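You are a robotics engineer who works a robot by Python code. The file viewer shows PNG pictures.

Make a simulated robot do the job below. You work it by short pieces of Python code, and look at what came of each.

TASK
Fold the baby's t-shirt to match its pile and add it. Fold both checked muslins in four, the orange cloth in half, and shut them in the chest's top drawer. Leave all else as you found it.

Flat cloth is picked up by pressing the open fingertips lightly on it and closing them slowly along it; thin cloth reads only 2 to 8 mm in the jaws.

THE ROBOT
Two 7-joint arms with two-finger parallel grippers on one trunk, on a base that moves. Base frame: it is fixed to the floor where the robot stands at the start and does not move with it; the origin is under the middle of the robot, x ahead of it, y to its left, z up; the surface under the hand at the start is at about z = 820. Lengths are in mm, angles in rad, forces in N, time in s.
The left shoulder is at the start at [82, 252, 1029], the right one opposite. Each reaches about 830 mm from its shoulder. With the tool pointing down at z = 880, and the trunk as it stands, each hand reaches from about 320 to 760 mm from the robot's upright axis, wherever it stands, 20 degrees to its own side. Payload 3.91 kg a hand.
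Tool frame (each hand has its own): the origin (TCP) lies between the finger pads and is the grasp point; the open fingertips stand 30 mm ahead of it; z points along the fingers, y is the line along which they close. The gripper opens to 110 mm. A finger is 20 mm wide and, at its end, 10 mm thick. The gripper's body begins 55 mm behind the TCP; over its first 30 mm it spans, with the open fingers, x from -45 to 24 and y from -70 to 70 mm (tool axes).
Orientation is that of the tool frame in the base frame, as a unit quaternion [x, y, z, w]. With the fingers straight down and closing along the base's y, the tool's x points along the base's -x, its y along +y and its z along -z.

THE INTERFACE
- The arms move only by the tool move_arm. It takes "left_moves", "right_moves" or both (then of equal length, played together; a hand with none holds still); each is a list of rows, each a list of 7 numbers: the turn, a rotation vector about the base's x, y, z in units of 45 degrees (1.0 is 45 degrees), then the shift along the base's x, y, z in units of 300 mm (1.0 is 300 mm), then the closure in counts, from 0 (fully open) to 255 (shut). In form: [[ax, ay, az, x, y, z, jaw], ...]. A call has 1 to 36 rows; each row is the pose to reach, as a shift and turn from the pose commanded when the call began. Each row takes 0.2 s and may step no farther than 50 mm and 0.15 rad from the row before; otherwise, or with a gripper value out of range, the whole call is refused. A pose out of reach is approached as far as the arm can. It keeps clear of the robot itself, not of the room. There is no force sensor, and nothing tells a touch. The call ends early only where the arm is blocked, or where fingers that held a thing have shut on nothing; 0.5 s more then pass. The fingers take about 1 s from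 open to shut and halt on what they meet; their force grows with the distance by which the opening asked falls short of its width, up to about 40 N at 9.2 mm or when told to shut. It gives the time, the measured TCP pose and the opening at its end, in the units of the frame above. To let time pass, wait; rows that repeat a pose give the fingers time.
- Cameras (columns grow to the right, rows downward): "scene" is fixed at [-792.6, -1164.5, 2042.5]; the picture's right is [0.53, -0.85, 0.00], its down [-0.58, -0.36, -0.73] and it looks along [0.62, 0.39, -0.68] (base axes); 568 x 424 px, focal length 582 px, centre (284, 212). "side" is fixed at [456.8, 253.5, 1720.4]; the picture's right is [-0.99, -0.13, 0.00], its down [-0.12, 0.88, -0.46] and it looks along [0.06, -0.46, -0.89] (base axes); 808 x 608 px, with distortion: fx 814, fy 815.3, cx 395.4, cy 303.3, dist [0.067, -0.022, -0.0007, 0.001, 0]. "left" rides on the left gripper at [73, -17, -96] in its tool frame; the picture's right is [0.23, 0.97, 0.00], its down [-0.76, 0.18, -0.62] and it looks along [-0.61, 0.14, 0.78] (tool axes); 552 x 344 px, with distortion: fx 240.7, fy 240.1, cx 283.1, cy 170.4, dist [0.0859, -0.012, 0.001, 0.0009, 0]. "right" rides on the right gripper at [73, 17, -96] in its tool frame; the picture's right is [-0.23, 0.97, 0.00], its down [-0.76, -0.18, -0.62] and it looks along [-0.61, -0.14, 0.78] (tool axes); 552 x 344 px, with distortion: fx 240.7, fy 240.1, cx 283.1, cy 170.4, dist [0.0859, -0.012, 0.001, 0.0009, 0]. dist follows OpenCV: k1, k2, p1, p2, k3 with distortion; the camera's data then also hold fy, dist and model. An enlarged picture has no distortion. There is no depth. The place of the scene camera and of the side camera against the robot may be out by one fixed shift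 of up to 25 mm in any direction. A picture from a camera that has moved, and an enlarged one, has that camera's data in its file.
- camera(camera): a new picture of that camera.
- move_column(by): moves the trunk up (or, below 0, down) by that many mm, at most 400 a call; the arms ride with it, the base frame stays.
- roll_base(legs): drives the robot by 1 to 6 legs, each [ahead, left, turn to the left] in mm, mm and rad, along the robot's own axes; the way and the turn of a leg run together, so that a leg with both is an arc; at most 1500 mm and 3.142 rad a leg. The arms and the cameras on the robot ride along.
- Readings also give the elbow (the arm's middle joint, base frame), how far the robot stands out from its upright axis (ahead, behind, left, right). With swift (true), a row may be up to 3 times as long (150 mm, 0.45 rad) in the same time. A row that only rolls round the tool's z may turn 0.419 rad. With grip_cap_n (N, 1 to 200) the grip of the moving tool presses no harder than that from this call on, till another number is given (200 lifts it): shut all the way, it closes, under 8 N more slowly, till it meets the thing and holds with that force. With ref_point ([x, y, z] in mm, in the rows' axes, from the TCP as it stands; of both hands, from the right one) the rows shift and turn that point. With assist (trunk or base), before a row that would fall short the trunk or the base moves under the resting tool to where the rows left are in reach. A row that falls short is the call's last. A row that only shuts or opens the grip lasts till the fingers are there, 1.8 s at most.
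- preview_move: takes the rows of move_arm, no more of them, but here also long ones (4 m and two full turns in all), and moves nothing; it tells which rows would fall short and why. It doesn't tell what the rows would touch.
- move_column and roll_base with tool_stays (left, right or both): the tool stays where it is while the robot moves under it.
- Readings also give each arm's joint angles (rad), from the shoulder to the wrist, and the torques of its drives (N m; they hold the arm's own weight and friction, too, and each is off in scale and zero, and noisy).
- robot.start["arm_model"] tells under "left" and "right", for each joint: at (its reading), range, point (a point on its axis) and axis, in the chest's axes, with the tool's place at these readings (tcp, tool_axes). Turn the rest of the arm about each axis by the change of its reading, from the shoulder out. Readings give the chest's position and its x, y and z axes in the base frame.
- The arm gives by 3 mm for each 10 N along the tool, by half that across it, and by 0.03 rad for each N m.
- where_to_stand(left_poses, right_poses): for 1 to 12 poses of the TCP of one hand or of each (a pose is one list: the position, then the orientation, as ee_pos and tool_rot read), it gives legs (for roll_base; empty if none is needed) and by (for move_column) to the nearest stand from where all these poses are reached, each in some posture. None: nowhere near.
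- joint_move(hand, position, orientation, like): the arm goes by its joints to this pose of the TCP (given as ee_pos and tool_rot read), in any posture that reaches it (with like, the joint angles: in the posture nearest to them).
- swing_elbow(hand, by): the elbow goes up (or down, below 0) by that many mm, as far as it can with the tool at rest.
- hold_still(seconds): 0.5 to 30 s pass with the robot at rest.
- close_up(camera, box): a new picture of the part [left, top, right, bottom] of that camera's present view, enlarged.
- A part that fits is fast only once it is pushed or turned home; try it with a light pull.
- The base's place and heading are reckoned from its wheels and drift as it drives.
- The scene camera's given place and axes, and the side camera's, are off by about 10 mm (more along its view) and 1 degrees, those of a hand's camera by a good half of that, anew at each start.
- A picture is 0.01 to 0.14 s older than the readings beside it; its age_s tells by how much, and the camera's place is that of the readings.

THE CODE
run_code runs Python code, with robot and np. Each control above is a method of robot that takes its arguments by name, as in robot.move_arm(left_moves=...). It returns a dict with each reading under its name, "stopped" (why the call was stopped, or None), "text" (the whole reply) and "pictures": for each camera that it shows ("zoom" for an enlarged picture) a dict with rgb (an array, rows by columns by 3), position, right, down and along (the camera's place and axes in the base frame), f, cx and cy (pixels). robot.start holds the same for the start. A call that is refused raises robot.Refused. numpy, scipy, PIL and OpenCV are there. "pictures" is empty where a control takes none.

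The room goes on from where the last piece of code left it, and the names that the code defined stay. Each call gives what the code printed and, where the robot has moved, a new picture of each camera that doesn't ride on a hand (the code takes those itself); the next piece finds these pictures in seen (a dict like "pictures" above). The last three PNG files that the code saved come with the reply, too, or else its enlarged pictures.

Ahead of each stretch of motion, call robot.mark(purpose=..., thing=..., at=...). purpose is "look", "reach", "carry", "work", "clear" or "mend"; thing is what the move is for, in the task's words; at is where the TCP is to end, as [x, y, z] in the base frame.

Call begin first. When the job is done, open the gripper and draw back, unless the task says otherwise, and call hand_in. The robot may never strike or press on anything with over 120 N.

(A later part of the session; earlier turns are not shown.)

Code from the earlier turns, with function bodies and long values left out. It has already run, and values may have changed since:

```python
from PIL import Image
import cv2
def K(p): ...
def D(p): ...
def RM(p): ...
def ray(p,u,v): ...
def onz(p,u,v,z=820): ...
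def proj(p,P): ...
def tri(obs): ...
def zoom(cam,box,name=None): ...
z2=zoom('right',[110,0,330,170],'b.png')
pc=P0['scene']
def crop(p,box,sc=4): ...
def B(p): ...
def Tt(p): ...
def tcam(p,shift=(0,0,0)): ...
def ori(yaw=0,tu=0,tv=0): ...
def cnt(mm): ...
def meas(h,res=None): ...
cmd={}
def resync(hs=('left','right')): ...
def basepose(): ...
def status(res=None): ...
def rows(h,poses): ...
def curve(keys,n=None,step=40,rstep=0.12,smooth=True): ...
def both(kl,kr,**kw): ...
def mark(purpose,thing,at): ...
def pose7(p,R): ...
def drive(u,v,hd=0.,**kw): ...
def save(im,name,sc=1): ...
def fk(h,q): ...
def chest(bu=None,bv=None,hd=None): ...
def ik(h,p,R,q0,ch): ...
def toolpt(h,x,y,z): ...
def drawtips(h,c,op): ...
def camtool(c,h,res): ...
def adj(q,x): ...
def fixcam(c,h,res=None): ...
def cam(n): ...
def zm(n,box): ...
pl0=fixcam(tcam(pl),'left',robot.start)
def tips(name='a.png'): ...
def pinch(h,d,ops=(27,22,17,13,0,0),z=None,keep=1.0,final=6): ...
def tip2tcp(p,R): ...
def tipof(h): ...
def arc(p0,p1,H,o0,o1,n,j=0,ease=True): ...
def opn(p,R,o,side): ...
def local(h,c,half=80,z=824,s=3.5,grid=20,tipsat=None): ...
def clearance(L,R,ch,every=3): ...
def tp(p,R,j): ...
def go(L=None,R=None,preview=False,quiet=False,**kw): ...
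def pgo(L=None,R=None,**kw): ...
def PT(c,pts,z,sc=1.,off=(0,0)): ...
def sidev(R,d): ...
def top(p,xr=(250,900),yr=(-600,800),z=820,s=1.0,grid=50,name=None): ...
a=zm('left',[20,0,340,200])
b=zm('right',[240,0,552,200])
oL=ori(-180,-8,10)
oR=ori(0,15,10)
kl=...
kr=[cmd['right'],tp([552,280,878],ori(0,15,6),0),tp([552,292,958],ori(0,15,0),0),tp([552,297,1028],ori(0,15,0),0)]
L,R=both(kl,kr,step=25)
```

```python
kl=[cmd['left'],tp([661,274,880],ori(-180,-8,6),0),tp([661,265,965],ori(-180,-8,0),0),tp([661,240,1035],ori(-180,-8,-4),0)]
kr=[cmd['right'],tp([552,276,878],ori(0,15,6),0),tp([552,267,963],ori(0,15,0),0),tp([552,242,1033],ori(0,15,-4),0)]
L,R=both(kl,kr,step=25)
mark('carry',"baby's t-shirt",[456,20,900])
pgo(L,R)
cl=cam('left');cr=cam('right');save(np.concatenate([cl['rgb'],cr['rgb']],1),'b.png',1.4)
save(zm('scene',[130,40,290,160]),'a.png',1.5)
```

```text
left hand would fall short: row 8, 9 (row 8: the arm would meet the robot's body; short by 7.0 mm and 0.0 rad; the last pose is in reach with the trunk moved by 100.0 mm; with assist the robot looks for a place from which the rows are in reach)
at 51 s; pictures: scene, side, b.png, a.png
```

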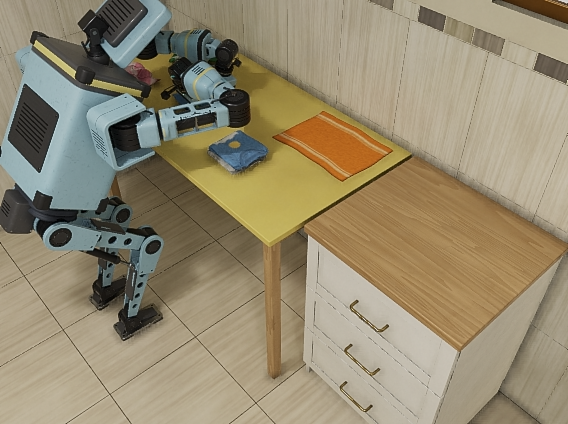

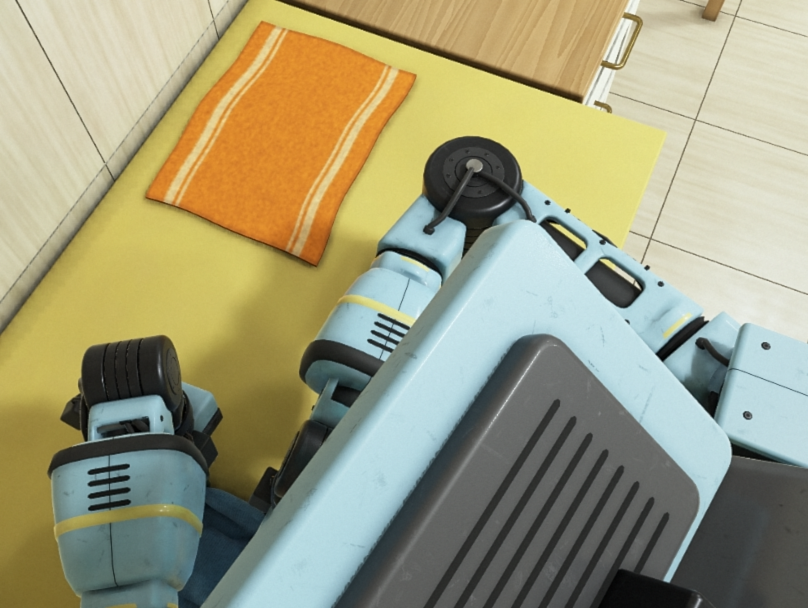

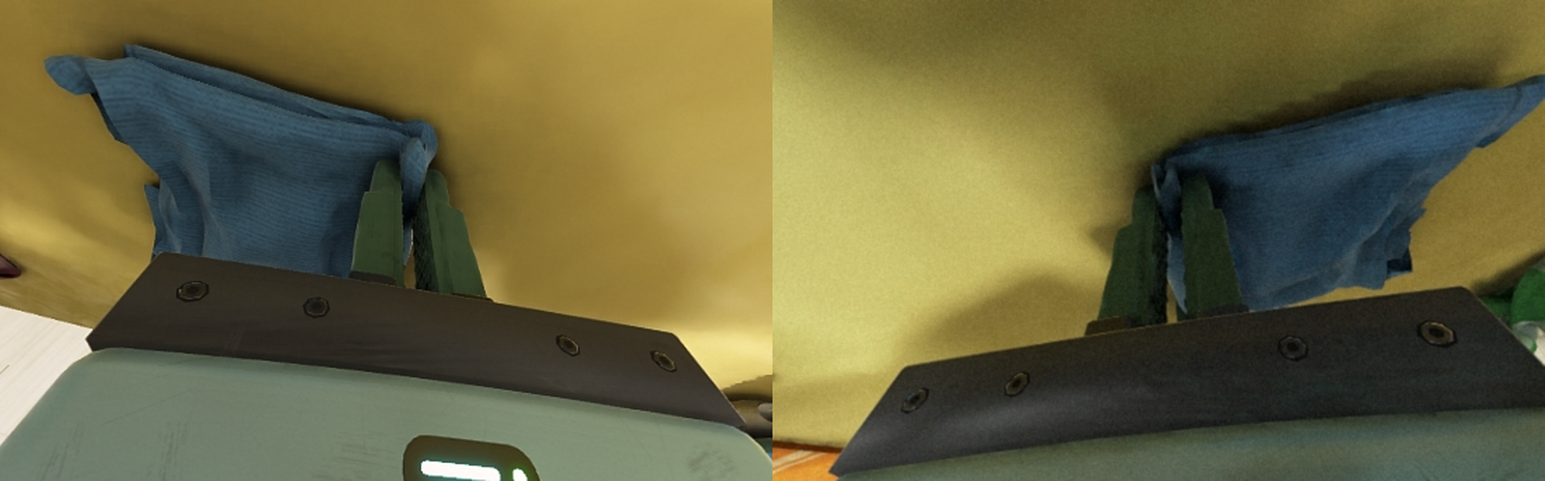

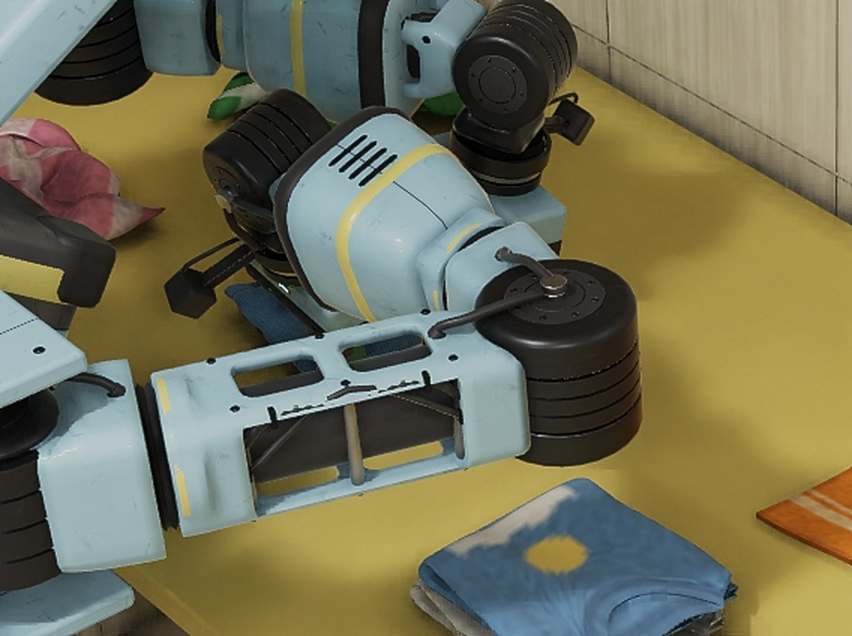

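```python
kl=[cmd['left'],tp([661,276,880],ori(-180,-8,6),0),tp([661,278,965],ori(-180,-8,0),0),tp([661,275,1033],ori(-180,-8,-4),0)]
kr=[cmd['right'],tp([552,278,878],ori(0,15,6),0),tp([552,280,963],ori(0,15,0),0),tp([552,277,1031],ori(0,15,-4),0)]
L,R=both(kl,kr,step=25)
if pgo(L,R):
    cl=cam('left');cr=cam('right');save(np.concatenate([cl['rgb'],cr['rgb']],1),'b.png',1.4)
    save(zm('scene',[130,20,290,140]),'a.png',1.5)
```

```text
every row is in reach
left pos [ 664.4  276.4 1063.6] err [-0.8 -0.7  1. ] rerr 0.003 z [-0.14 -0.07 -0.99] x [ 0.99 -0.   -0.14] open 7.5 q [ 2.53 -0.09 -1.46  0.73  1.93 -1.92 -2.22] elb [ 480.  493. 1150.]
right pos [ 543.9  278.4 1059.4] err [-0.3 -0.7 -0.5] rerr 0.003 z [ 0.26 -0.07 -0.96] x [-0.97 -0.01 -0.26] open 8.0 q [ 2.63  0.26 -1.43  1.76 -1.34  1.79 -1.62] elb [ 469.  -10. 1181.]
t 53.0 base [ 92. 300.] 0.001 chest z 1040.9 stopped None
at 54 s; pictures: scene, side, b.png, a.png
```

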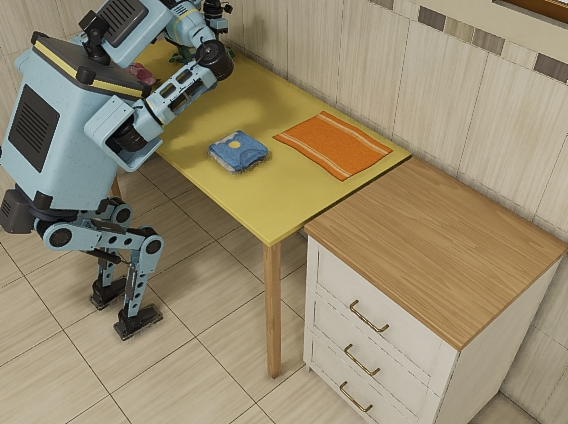

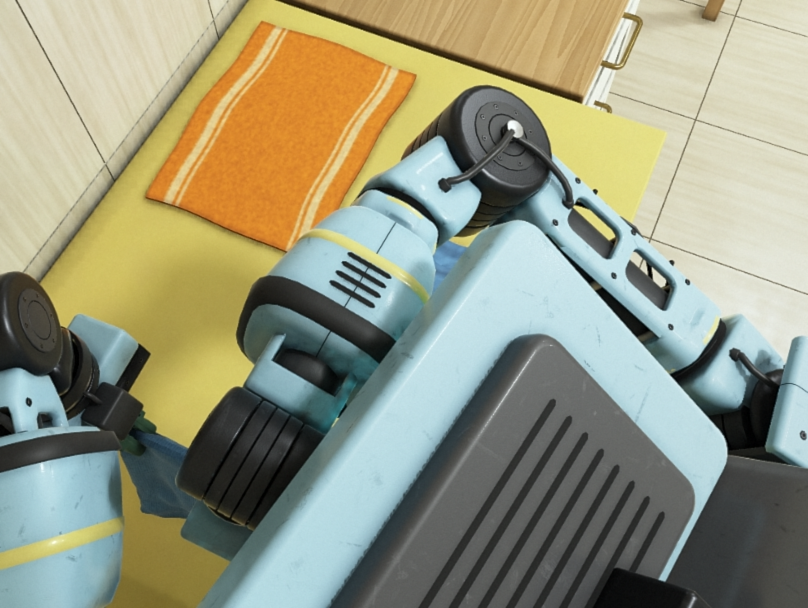

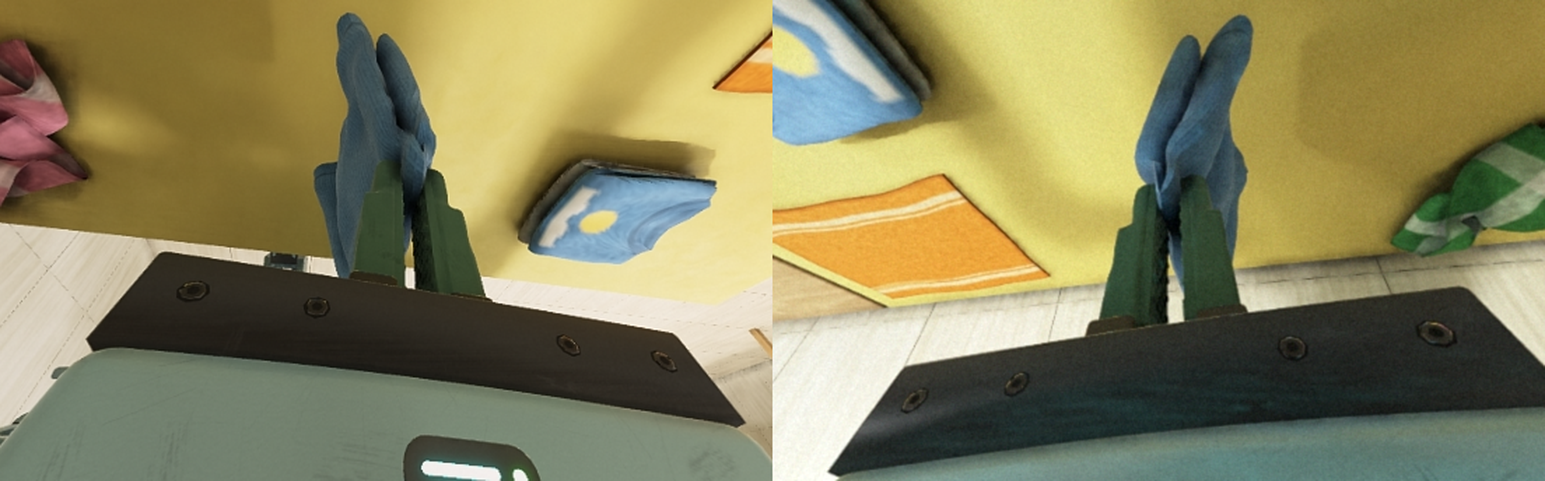

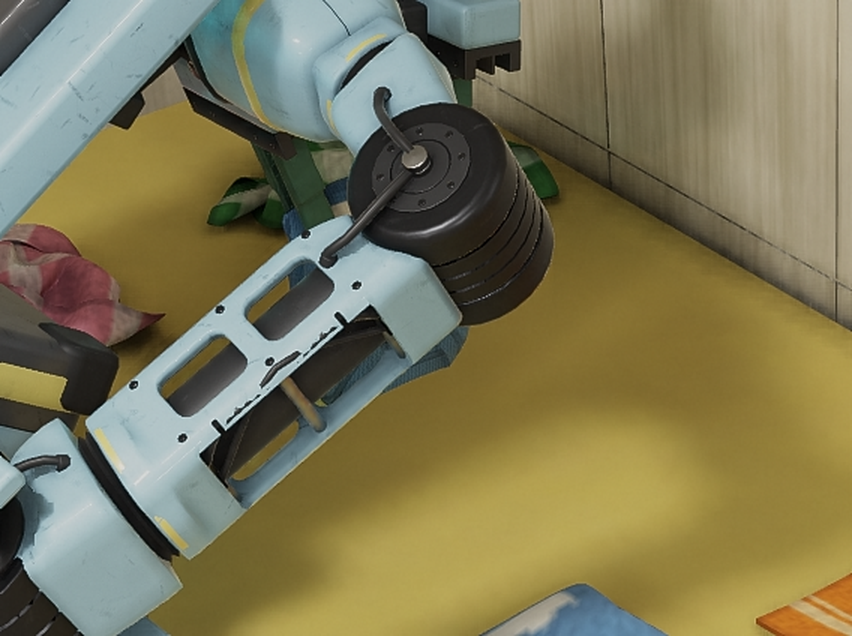

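```python
def onu(c,px,py,u):
    d=ray(c,px,py);o=c['position'];return (o+d*(u-o[0])/d[0]).round()
print(onu(cl,347/1.4,14/1.4,682),onu(cl,383/1.4,35/1.4,682),onu(cr,(1241-773)/1.4,16/1.4,532),onu(cr,(1189-773)/1.4,37/1.4,532))
sc=zm('scene',[195,115,285,185]); zl=zm('left',[360,95,530,200]); zr=zm('right',[0,0,150,115])
save(sc,'a.png',1.5); save(np.concatenate([zl['rgb'][:340],zr['rgb'][:340]],1),'b.png')
print(zl['rgb'].shape,zr['rgb'].shape)
```

```text
[682. 310. 894.] [682. 287. 915.] [532. 317. 924.] [532. 289. 932.]
(347, 552, 3) (347, 552, 3)
at 54 s; pictures: a.png, b.png
```

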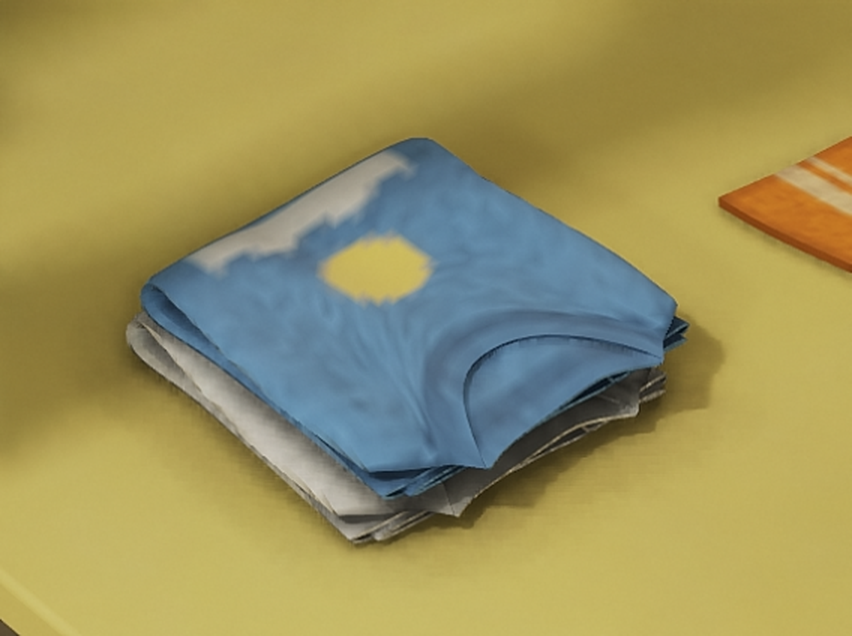

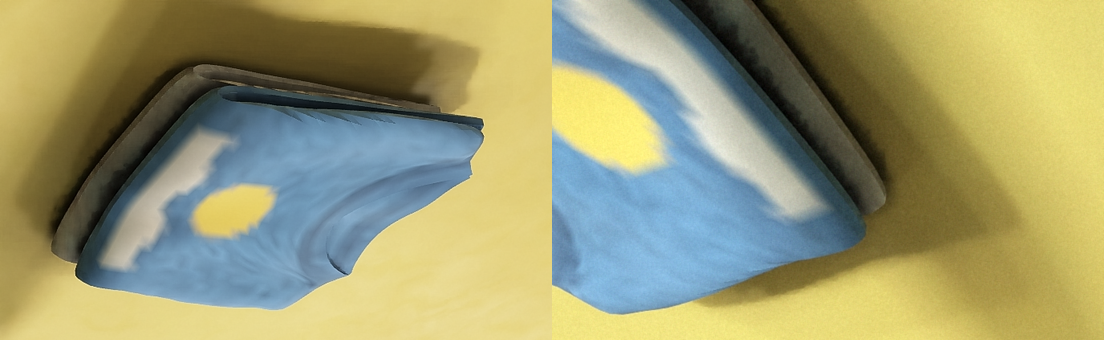

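```python
z2t=fixcam(tcam(z2),'right',robot.start)
print('sun',tri([(zl,233,210),(zr,600-552,120),(z2t,333,216)]))
print('sun LR',tri([(zl,233,210),(zr,600-552,120)]))
print('neck near',tri([(zl,351,274),(z2t,95,122)]),'far',tri([(zl,470,173),(z2t,146,281)]))
for z in(850,860):
    print(z,'zl',PT(zl,[(220,87),(77,275),(351,274),(470,173),(483,120),(283,309),(233,210)],z),'\n  z2',PT(z2t,[(436,322),(443,64),(95,122),(146,281),(110,40),(333,216)],z))
```

```text
sun (array([513.63015469, -21.82659682, 851.02658261]), [4.820385477922879, 1.919365498159805, 4.126144503908518])
sun LR (array([515.02409201, -24.10597726, 850.90487084]), [2.953505339427082, 2.953505339427271])
neck near (array([ 473.40277042, -139.44687968,  845.09965316]), [4.923423711435659, 4.923423711435588]) far (array([ 561.15038762, -134.64703907,  849.11005122]), [3.979620746429909, 3.9796207464299855])
850 zl [[584.0, 32.0], [446.0, 28.0], [478.0, -139.0], [562.0, -140.0], [593.0, -114.0], [440.0, -122.0], [512.0, -30.0]] 
  z2 [[578.0, 43.0], [435.0, 32.0], [469.0, -132.0], [557.0, -130.0], [434.0, -115.0], [510.0, -19.0]]
860 zl [[589.0, 41.0], [456.0, 37.0], [487.0, -125.0], [568.0, -125.0], [598.0, -100.0], [450.0, -107.0], [520.0, -18.0]] 
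  z2 [[571.0, 42.0], [433.0, 32.0], [466.0, -127.0], [551.0, -125.0], [432.0, -110.0], [506.0, -18.0]]
at 54 s; pictures: none, as the robot has not moved
```

```python
mark('carry',"baby's t-shirt",[450,20,900])
drive(-3,-130,0)
cl=cam('left');cr=cam('right');save(np.concatenate([cl['rgb'],cr['rgb']],1),'b.png',1.4)
save(zm('scene',[175,70,315,190]),'a.png',1.5)
```

```text
left pos [ 570.1 -146.5 1062.6] err [0. 0. 0.] rerr 0.000 z [-0.14 -0.07 -0.99] x [ 0.99 -0.   -0.14] open 7.5 q [ 2.53 -0.09 -1.46  0.73  1.93 -1.92 -2.22] elb [ 387.   70. 1149.]
right pos [ 450.  -144.3 1059.9] err [0. 0. 0.] rerr 0.000 z [ 0.26 -0.07 -0.96] x [-0.97 -0.01 -0.26] open 8.0 q [ 2.63  0.26 -1.43  1.76 -1.34  1.79 -1.62] elb [ 373. -433. 1181.]
t 58.7 base [  -3. -122.] 0.004 chest z 1040.9 stopped None
at 60 s; pictures: scene, side, b.png, a.png
```

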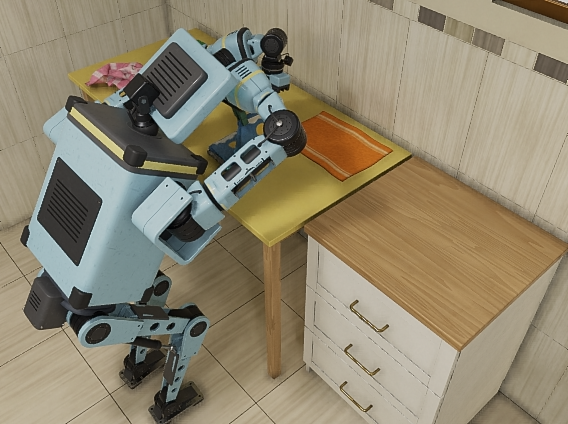

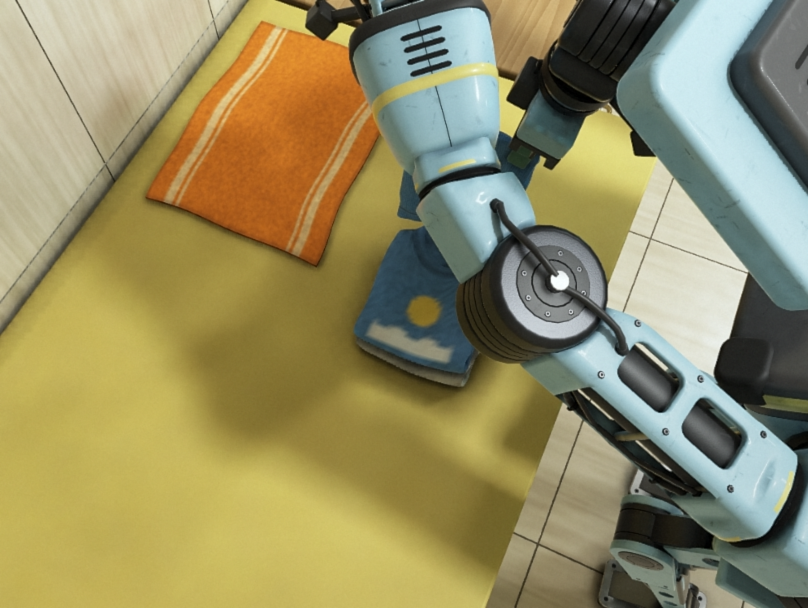

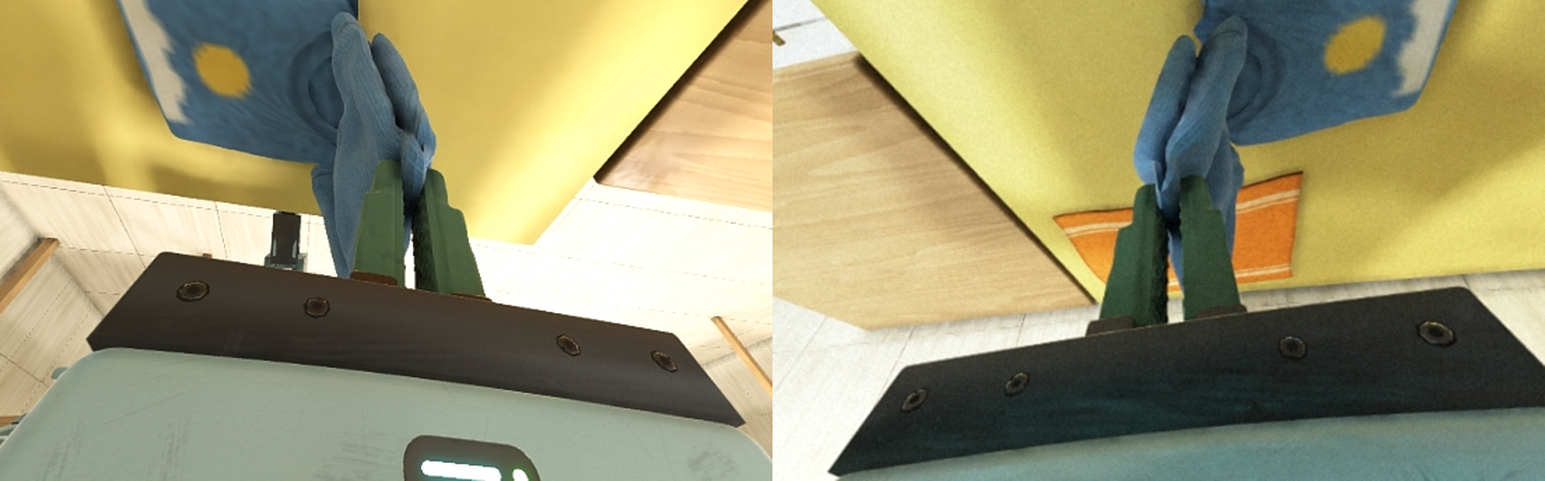

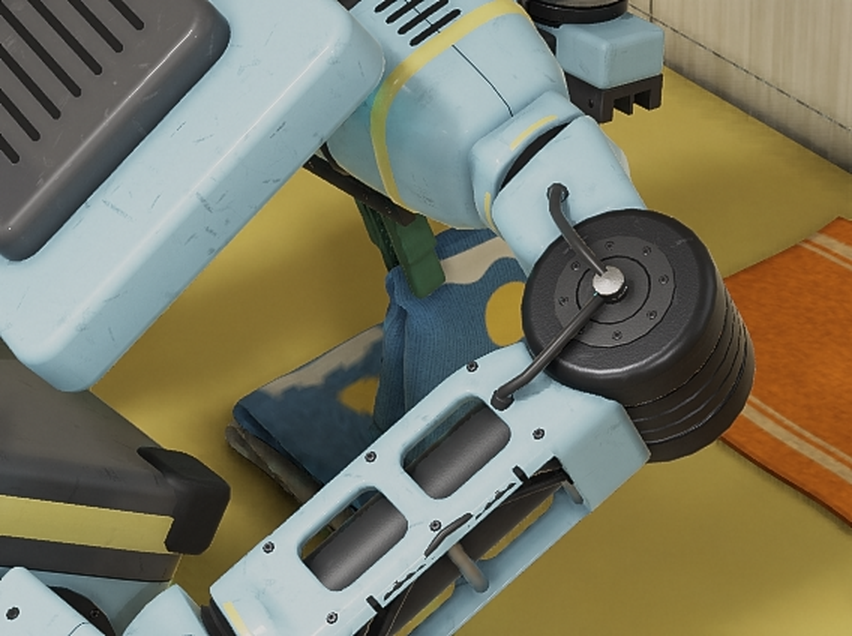

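```python
print(tri([(cl,221/1.4,68/1.4),(cr,580/1.4,45/1.4)]),PT(cl,[(221,68),(175,135)],851,1.4),PT(cr,[(1353,45),(1412,105),(1238,145)],851,1.4,(773,0)))
cs=cam('side'); print(PT(cs,[(423,311),(355,333),(400,230),(466,372)],851), onu(cs,398,216,585))
print(tipof('left'),tipof('right'))
def lay(u,yaw,tu,dz):
    return [tp([u,v,z+dz],ori(yaw,tu,tv),0) for v,z,tv in[(-150,1010,-6),(-125,992,-8),(-80,968,-10),(-35,930,-12),(-5,897,-12),(10,878,-12)]]
L,R=both([cmd['left']]+lay(566,-180,-8,2),[cmd['right']]+lay(458,0,15,0),step=18)
go(L,R,preview=True); print(len(L))
```

```text
(array([512.93297454, -17.37726631, 847.21028468]), [0.5834836860904347, 0.583483686090434]) [[515.0, -19.0], [442.0, 29.0]] [[511.0, -18.0], [578.0, 41.0], [584.0, -109.0]]
[[513.0, -16.0], [575.0, 43.0], [585.0, -109.0], [437.0, 36.0]] [ 585. -104.  890.]
[ 565.8926512  -148.62151441 1032.9659012 ] [ 457.68429445 -146.28480038 1030.9780788 ]
right hand would fall short: row 10, 11, 12, 13 (row 10: the arm would meet the robot's body; short by 7.0 mm and 0.0 rad; the last pose is in reach with the trunk moved by 100.0 mm; with assist the robot looks for a place from which the rows are in reach)
13
at 60 s; pictures: scene, side
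```

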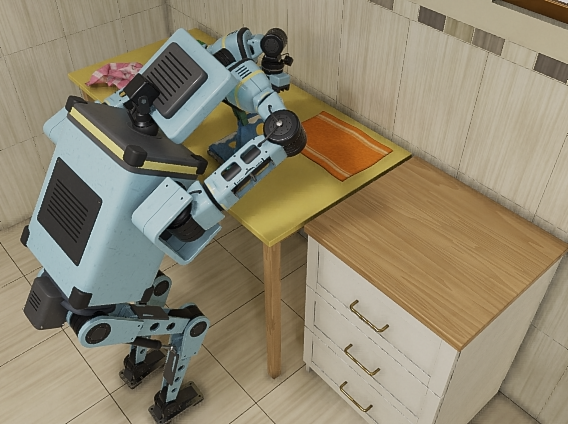

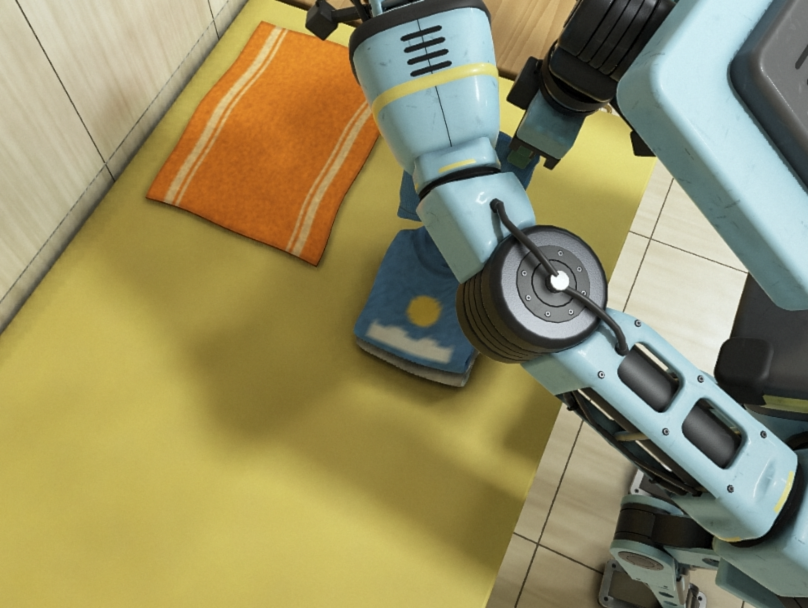

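```python
def two(pts,uL=566,uR=458,step=18):
    kl=[cmd['left']]+[tp([uL,v,z+2],ori(-180,-8,tv),0) for v,z,tv in pts]
    kr=[cmd['right']]+[tp([uR,v,z],ori(0,15,tv),0) for v,z,tv in pts]
    return both(kl,kr,step=step)
L,R=two([(-178,1018,-22),(-172,990,-25)])
if pgo(L,R):
    cl=cam('left');cr=cam('right');save(np.concatenate([cl['rgb'],cr['rgb']],1),'b.png',1.4)
    save(zm('scene',[175,90,315,195]),'a.png',1.5)
```

```text
every row is in reach
left pos [ 569.9 -159.2 1019. ] err [-0.1  0.2  0.1] rerr 0.005 z [-0.13 -0.42 -0.9 ] x [ 0.99 -0.03 -0.13] open 7.2 q [ 2.34  0.14 -1.32  1.1   1.95 -1.59 -2.1 ] elb [ 408.  146. 1093.]
right pos [ 450.2 -159.7 1016.1] err [-0.3 -0.2 -0.1] rerr 0.003 z [ 0.25 -0.42 -0.87] x [-0.97 -0.06 -0.25] open 7.8 q [ 2.69  0.13 -1.66  1.73 -1.34  1.91 -1.62] elb [ 371. -387. 1195.]
t 61.5 base [  -3. -122.] 0.004 chest z 1040.4 stopped None
at 64 s; pictures: scene, side, b.png, a.png
```

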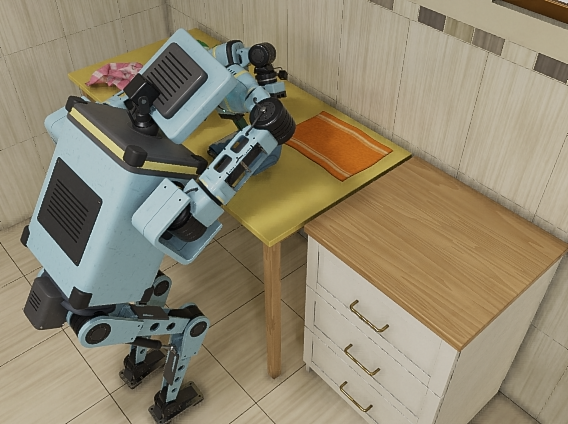

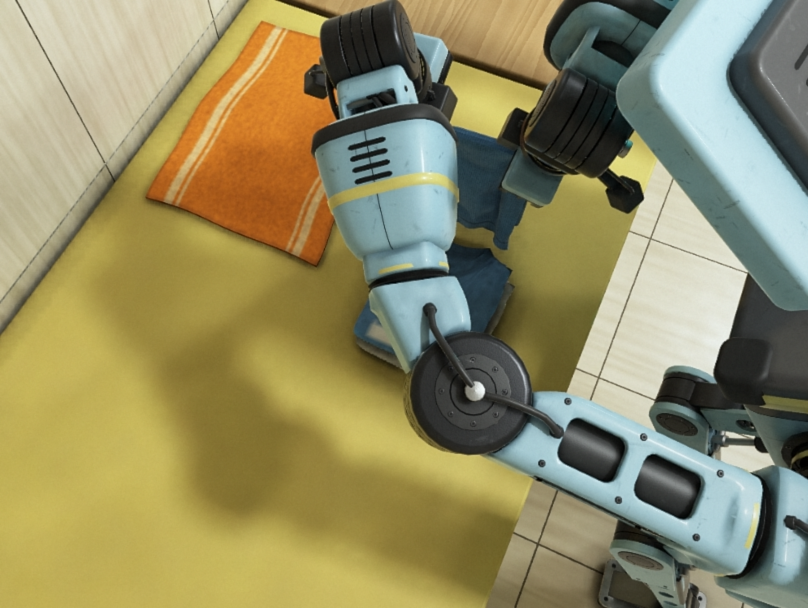

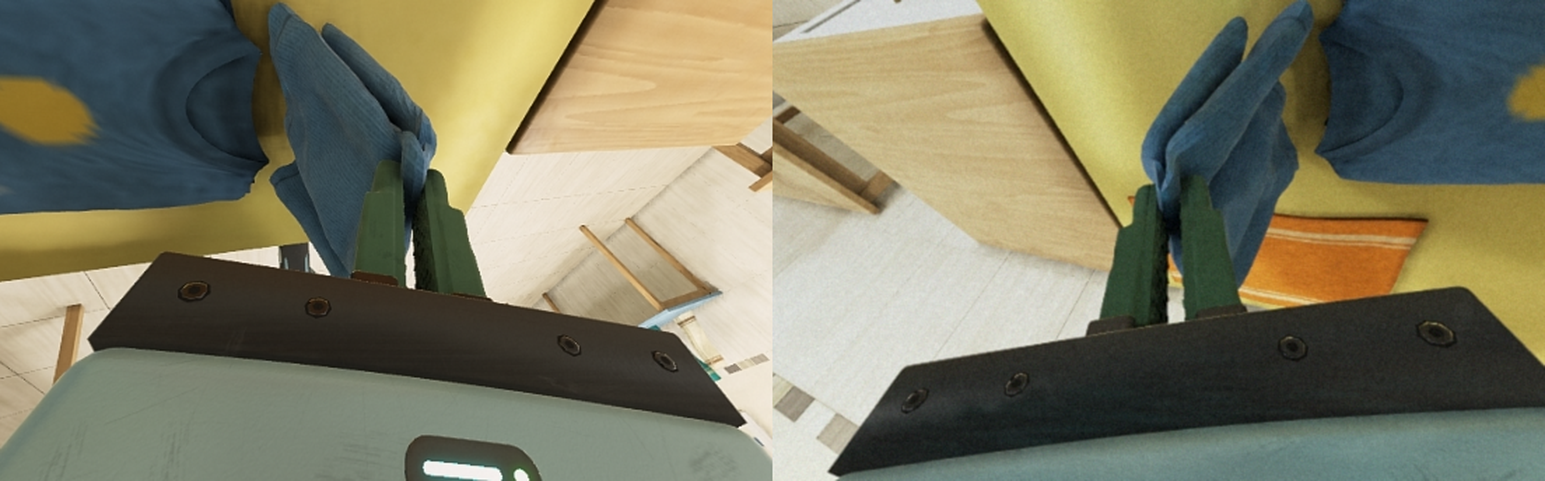

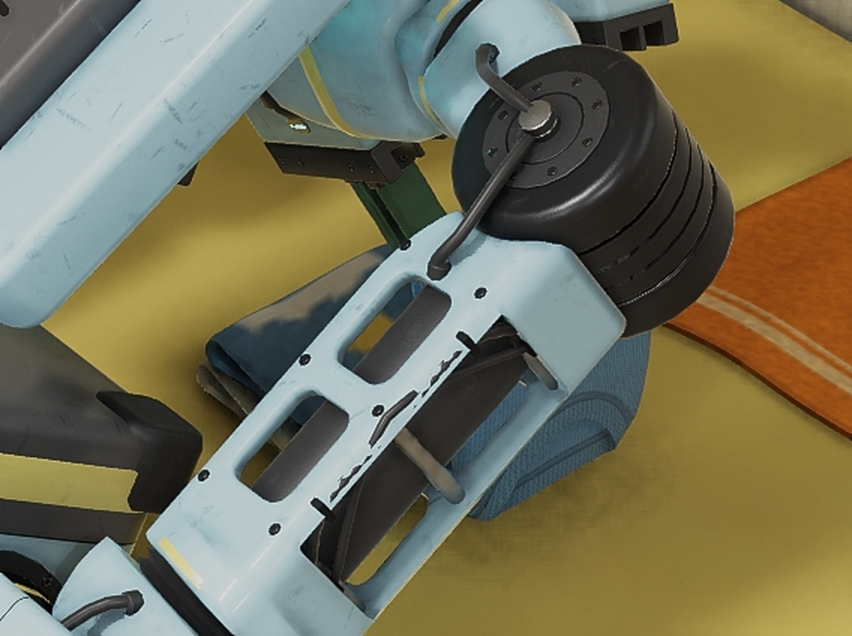

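```python
cs=cam('side');print(tri([(cs,505,250),(cl,271/1.4,178/1.4)]))
L,R=two([(-168,980,-25),(-150,975,-24)])
ok=pgo(L,R,quiet=True)
if ok:
    drive(-3,-42,0)
    cl=cam('left');cr=cam('right');save(np.concatenate([cl['rgb'],cr['rgb']],1),'b.png',1.4)
    L,R=two([(-35,935,-24),(-8,900,-24),(4,880,-24)])
    if pgo(L,R):
        cl=cam('left');cr=cam('right');save(np.concatenate([cl['rgb'],cr['rgb']],1),'c.png',1.4)
        save(zm('scene',[175,90,315,195]),'a.png',1.5)
```

```text
(array([ 454.29045587, -140.39702953,  843.77446965]), [0.34151298782464645, 0.34151298782451345])
every row is in reach
left pos [ 569.9  -56.5 1003.9] err [0. 0. 0.] rerr 0.000 z [-0.14 -0.41 -0.9 ] x [ 0.99 -0.03 -0.13] open 7.2 q [ 2.32  0.2  -1.35  1.16  1.96 -1.58 -2.11] elb [ 409.  247. 1087.]
right pos [ 451.1  -56.  1001.2] err [0. 0. 0.] rerr 0.000 z [ 0.25 -0.41 -0.88] x [-0.97 -0.05 -0.25] open 7.8 q [ 2.66  0.07 -1.66  1.69 -1.35  1.88 -1.6 ] elb [ 376. -289. 1186.]
t 66.4 base [  0. -46.] -0.002 chest z 1041.8 stopped None
every row is in reach
left pos [569.7  14.2 909.3] err [-0.4 -1.9  0.2] rerr 0.003 z [-0.13 -0.4  -0.91] x [ 0.99 -0.03 -0.13] open 7.5 q [ 2.14  0.43 -1.39  1.4   1.87 -1.47 -2.17] elb [ 396.  322. 1031.]
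right pos [450.2  13.9 906.2] err [-0.3 -2.2 -0.2] rerr 0.004 z [ 0.25 -0.4  -0.88] x [-0.97 -0.05 -0.25] open 8.0 q [ 2.5  -0.16 -1.77  1.53 -1.46  1.78 -1.52] elb [ 389. -212. 1131.]
t 69.0 base [  1. -45.] -0.002 chest z 1042.7 stopped None
at 69 s; pictures: scene, side, b.png, c.png, a.png
```

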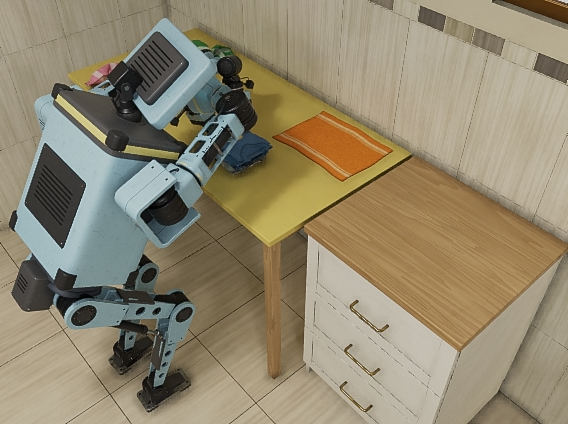

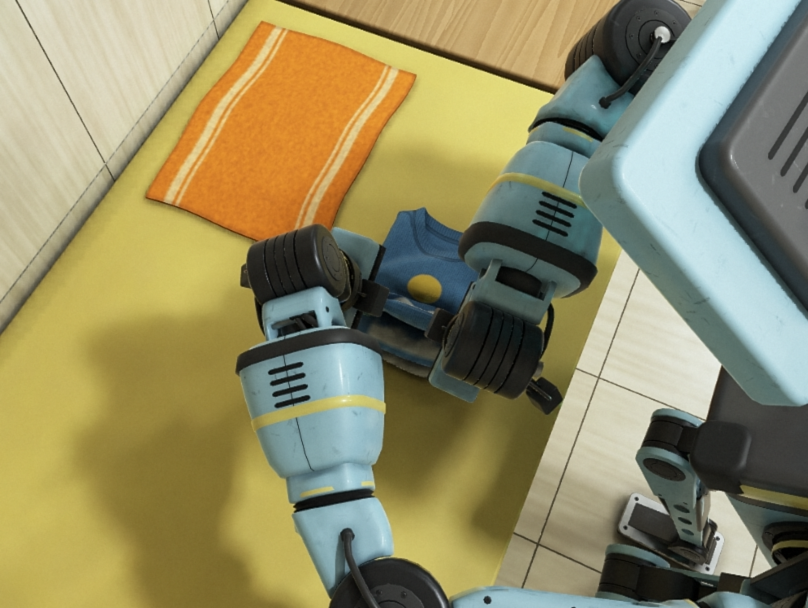

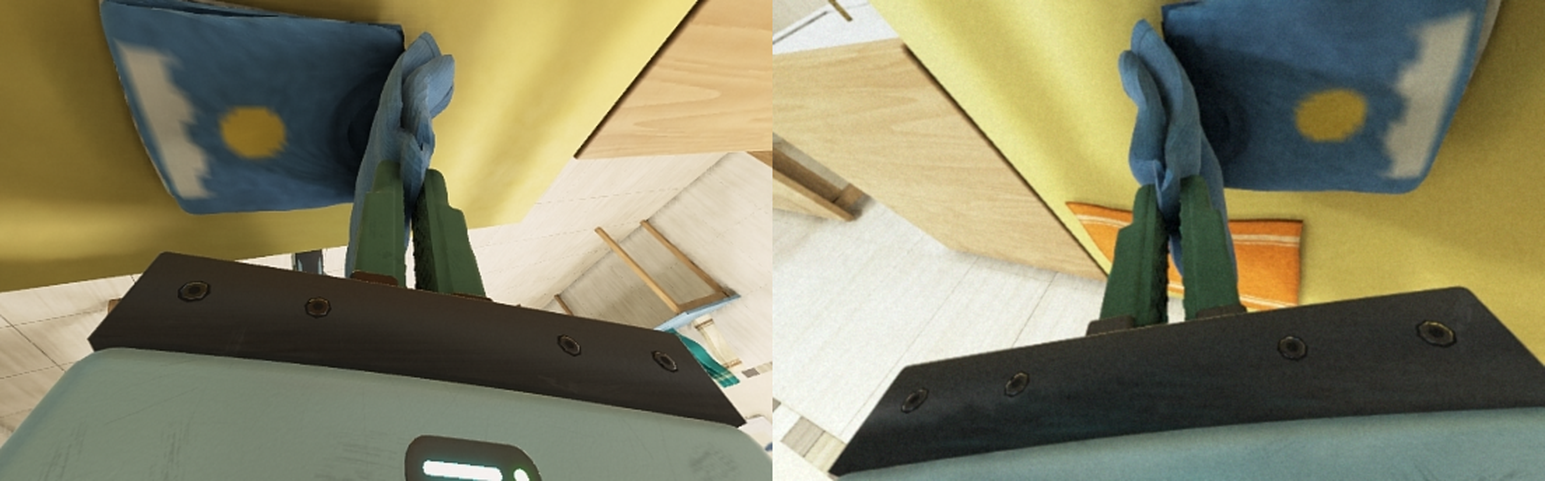

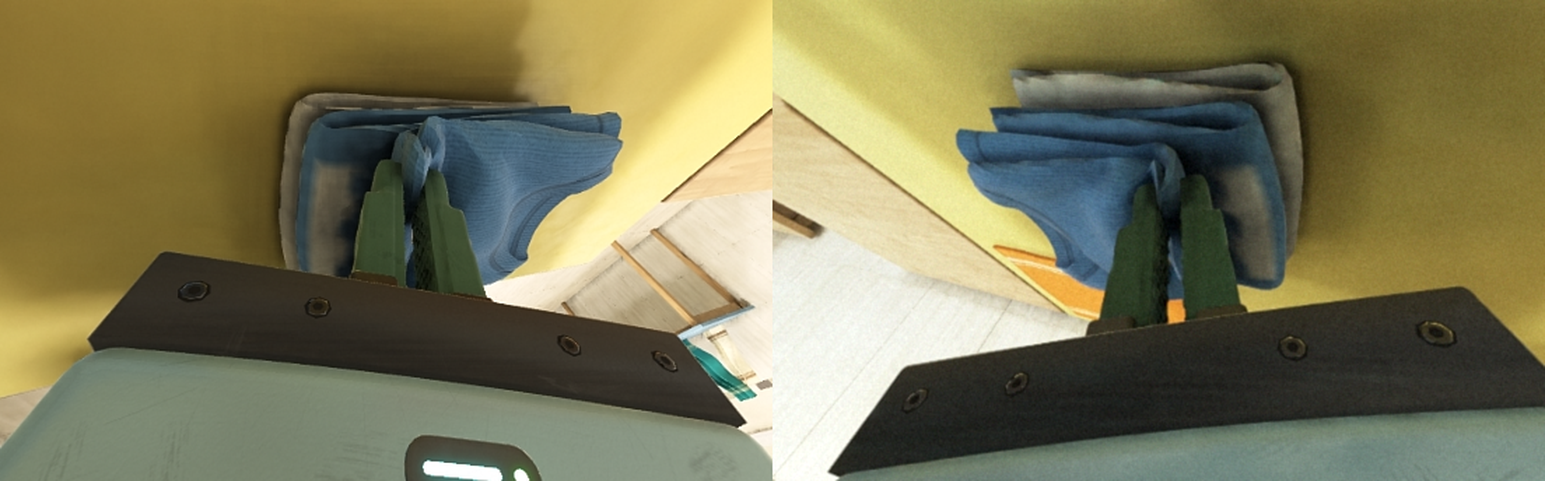

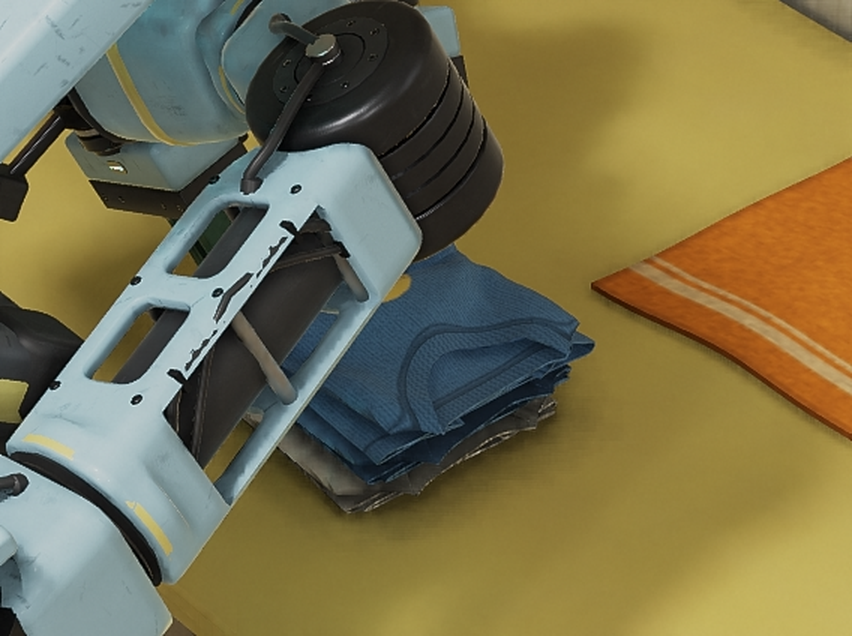

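```python
kl=[cmd['left'],tp([566,14,878],ori(-180,-8,-22),0),tp([566,22,874],ori(-180,-8,-20),0)]
kr=[cmd['right'],tp([458,14,876],ori(0,15,-22),0),tp([458,22,872],ori(0,15,-20),0)]
L,R=both(kl,kr,step=10)
aL,RL,_=L[-1];aR,RR,_=R[-1]; sL=sidev(RL,[0,1,0]); sR=sidev(RR,[0,1,0])
L1=[tp([566,28,875],ori(-180,-8,-17),22),tp([566,38,879],ori(-180,-8,-13),34),tp([566,46,893],ori(-180,-8,-8),40),tp([566,48,920],ori(-180,-8,-3),40)]
R1=[tp([458,28,873],ori(0,15,-17),22),tp([458,38,877],ori(0,15,-13),34),tp([458,46,891],ori(0,15,-8),40),tp([458,48,918],ori(0,15,-3),40)]
if go(L+L1,R+R1,preview=True):
    go(L,R,quiet=True)
    mark('clear',"baby's t-shirt",R1[-1][0])
    go(L1,R1)
    cl=cam('left');cr=cam('right');save(np.concatenate([cl['rgb'],cr['rgb']],1),'c.png',1.4)
    save(zm('scene',[175,90,315,195]),'a.png',1.5)
    save(zm('scene',[60,10,250,130]),'b.png',1.5)
```

```text
every row is in reach
left pos [570.3  47.8 949.2] err [ 0.1 -1.8 -0.5] rerr 0.005 z [-0.14 -0.05 -0.99] x [ 0.99 -0.   -0.14] open 40.0 q [ 2.33  0.34 -1.51  1.29  1.83 -1.76 -2.14] elb [ 401.  291. 1087.]
right pos [449.8  47.3 947.3] err [-0.4 -2.2  0.4] rerr 0.002 z [ 0.26 -0.05 -0.96] x [-0.97 -0.01 -0.26] open 39.5 q [ 2.45 -0.04 -1.56  1.62 -1.54  1.63 -1.49] elb [ 398. -252. 1126.]
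t 71.2 base [  0. -45.] -0.002 chest z 1043.5 stopped None
at 71 s; pictures: scene, side, c.png, a.png, b.png
```

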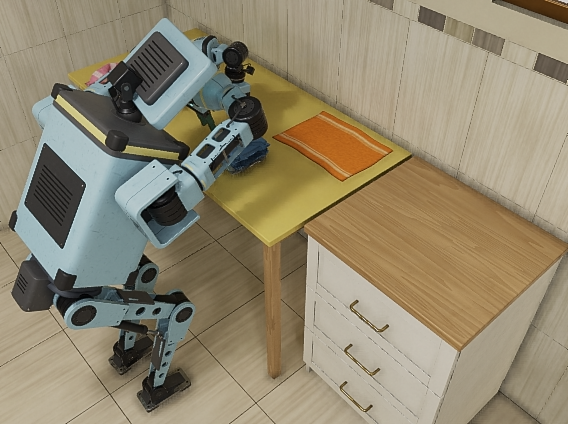

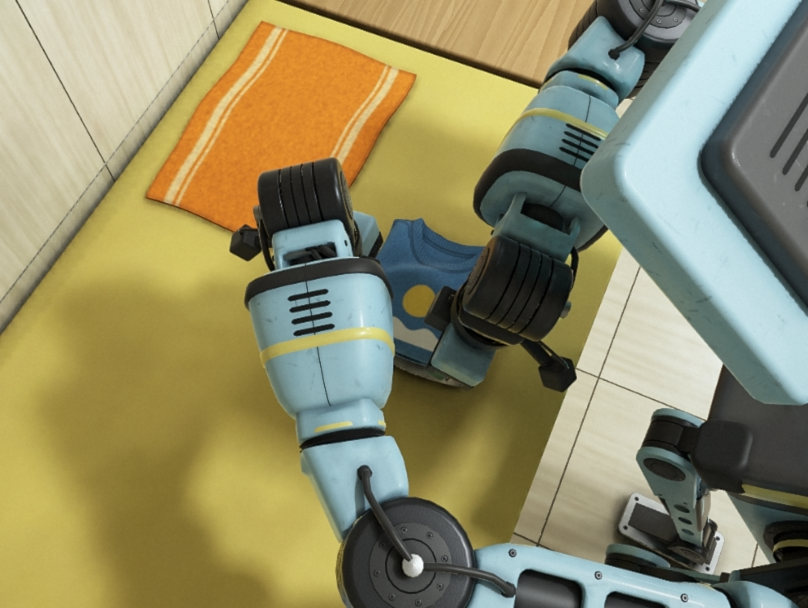

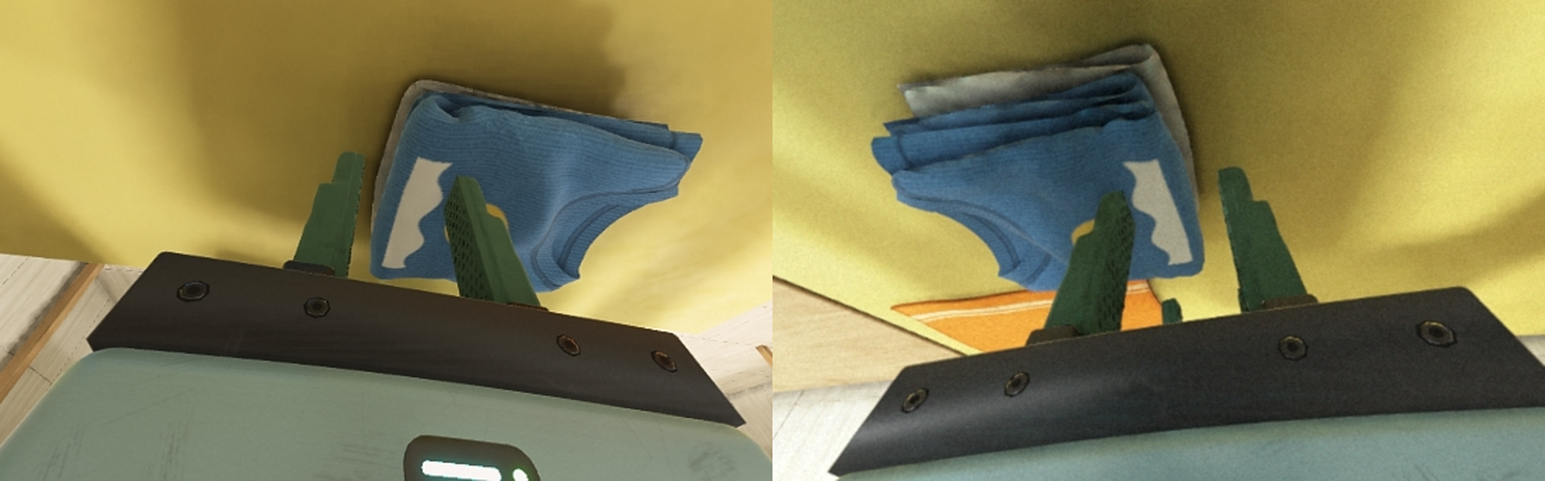

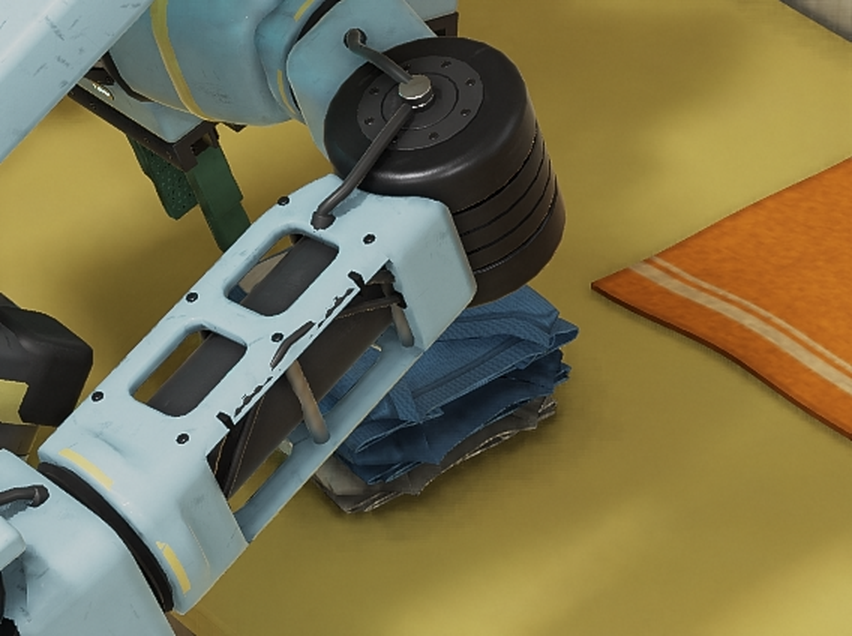

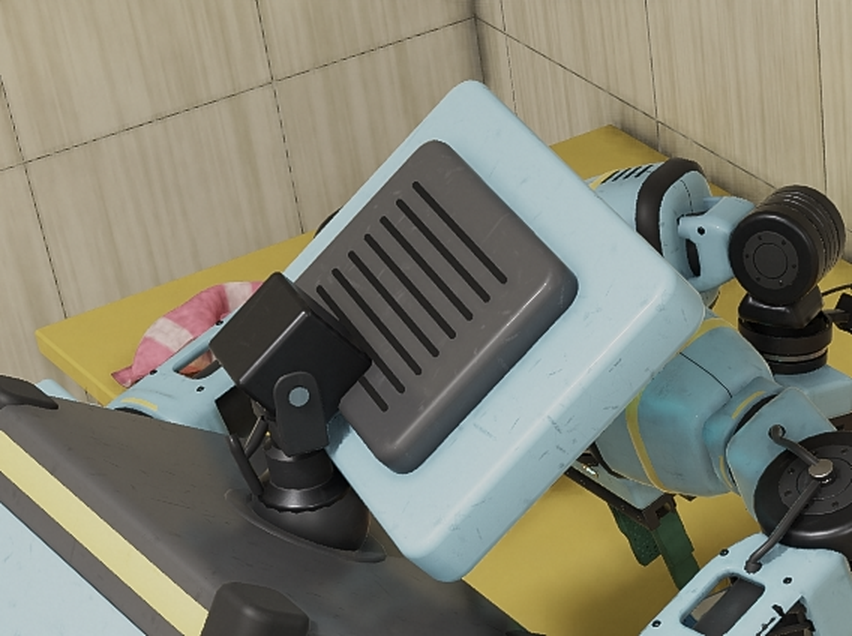

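```python
print('wall foot',onz(pl0,850/2,215/2,0).round(),onz(pl0,1100/2,5/2,0).round())
sc0=tcam(pc)
print('scene wall foot',onz(sc0,0,247,0).round(),'table FL',onz(sc0,68,74.3,820).round())
z=zm('scene',[60,10,250,130]); print('BL',onz(z,610/1.5,125/1.5,820).round(),'FL',onz(z,37/1.5,331/1.5,820).round())
for nm,px in dict(fl=(305,224),fr=(459,348),br=(567,250),bl=(415,158)).items(): print('chest',nm,[onz(sc0,*px,zz).round().tolist() for zz in(780,800,820)])
```

```text
wall foot [ 416. 1124.    0.] [ -46. 1168.    0.]
scene wall foot [-171. 1007.    0.] table FL [320. 833. 820.]
BL [955. 828. 820.] FL [323. 836. 820.]
chest fl [[474.0, -421.0, 780.0], [460.0, -436.0, 800.0], [445.0, -451.0, 820.0]]
chest fr [[458.0, -1009.0, 780.0], [444.0, -1014.0, 800.0], [430.0, -1019.0, 820.0]]
chest br [[978.0, -1017.0, 780.0], [956.0, -1022.0, 800.0], [933.0, -1027.0, 820.0]]
chest bl [[989.0, -437.0, 780.0], [967.0, -451.0, 800.0], [944.0, -465.0, 820.0]]
at 71 s; pictures: 185_zoom.png
```

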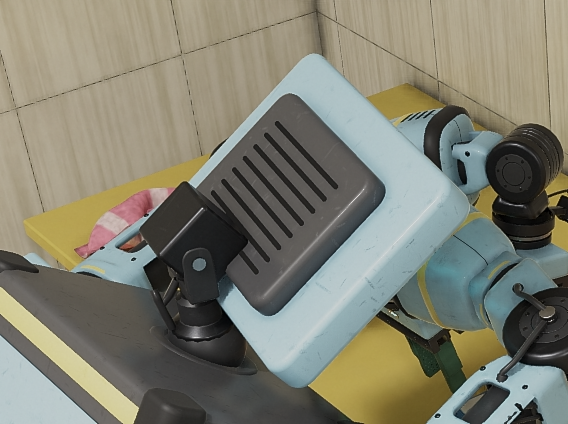

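```python
b,_=basepose()
L,R=both([cmd['left'],([b[0]+520,b[1]+190,1030],ori(-90),80),([b[0]+400,b[1]+215,1090],ori(0,-5),110)],[cmd['right'],([b[0]+470,b[1]-110,1060],ori(0),110)],step=45,rstep=.14)
mark('reach','pink checked muslin',[440,655,1090])
if pgo(L,R):
    drive(40,440,0)
    cl=cam('left');cr=cam('right');save(cl,'a.png',2);save(cr,'b.png',2)
    save(zm('scene',[60,10,250,130]),'c.png',1.5)
```

```text
left hand would fall short: row 23 (row 23: joint 6, 7 at its end (1 is at the shoulder); short by 4.0 mm and 1.972 rad; another posture of the arm reaches the last pose; with assist the robot looks for a place from which the rows are in reach)
at 71 s; pictures: scene, side
```

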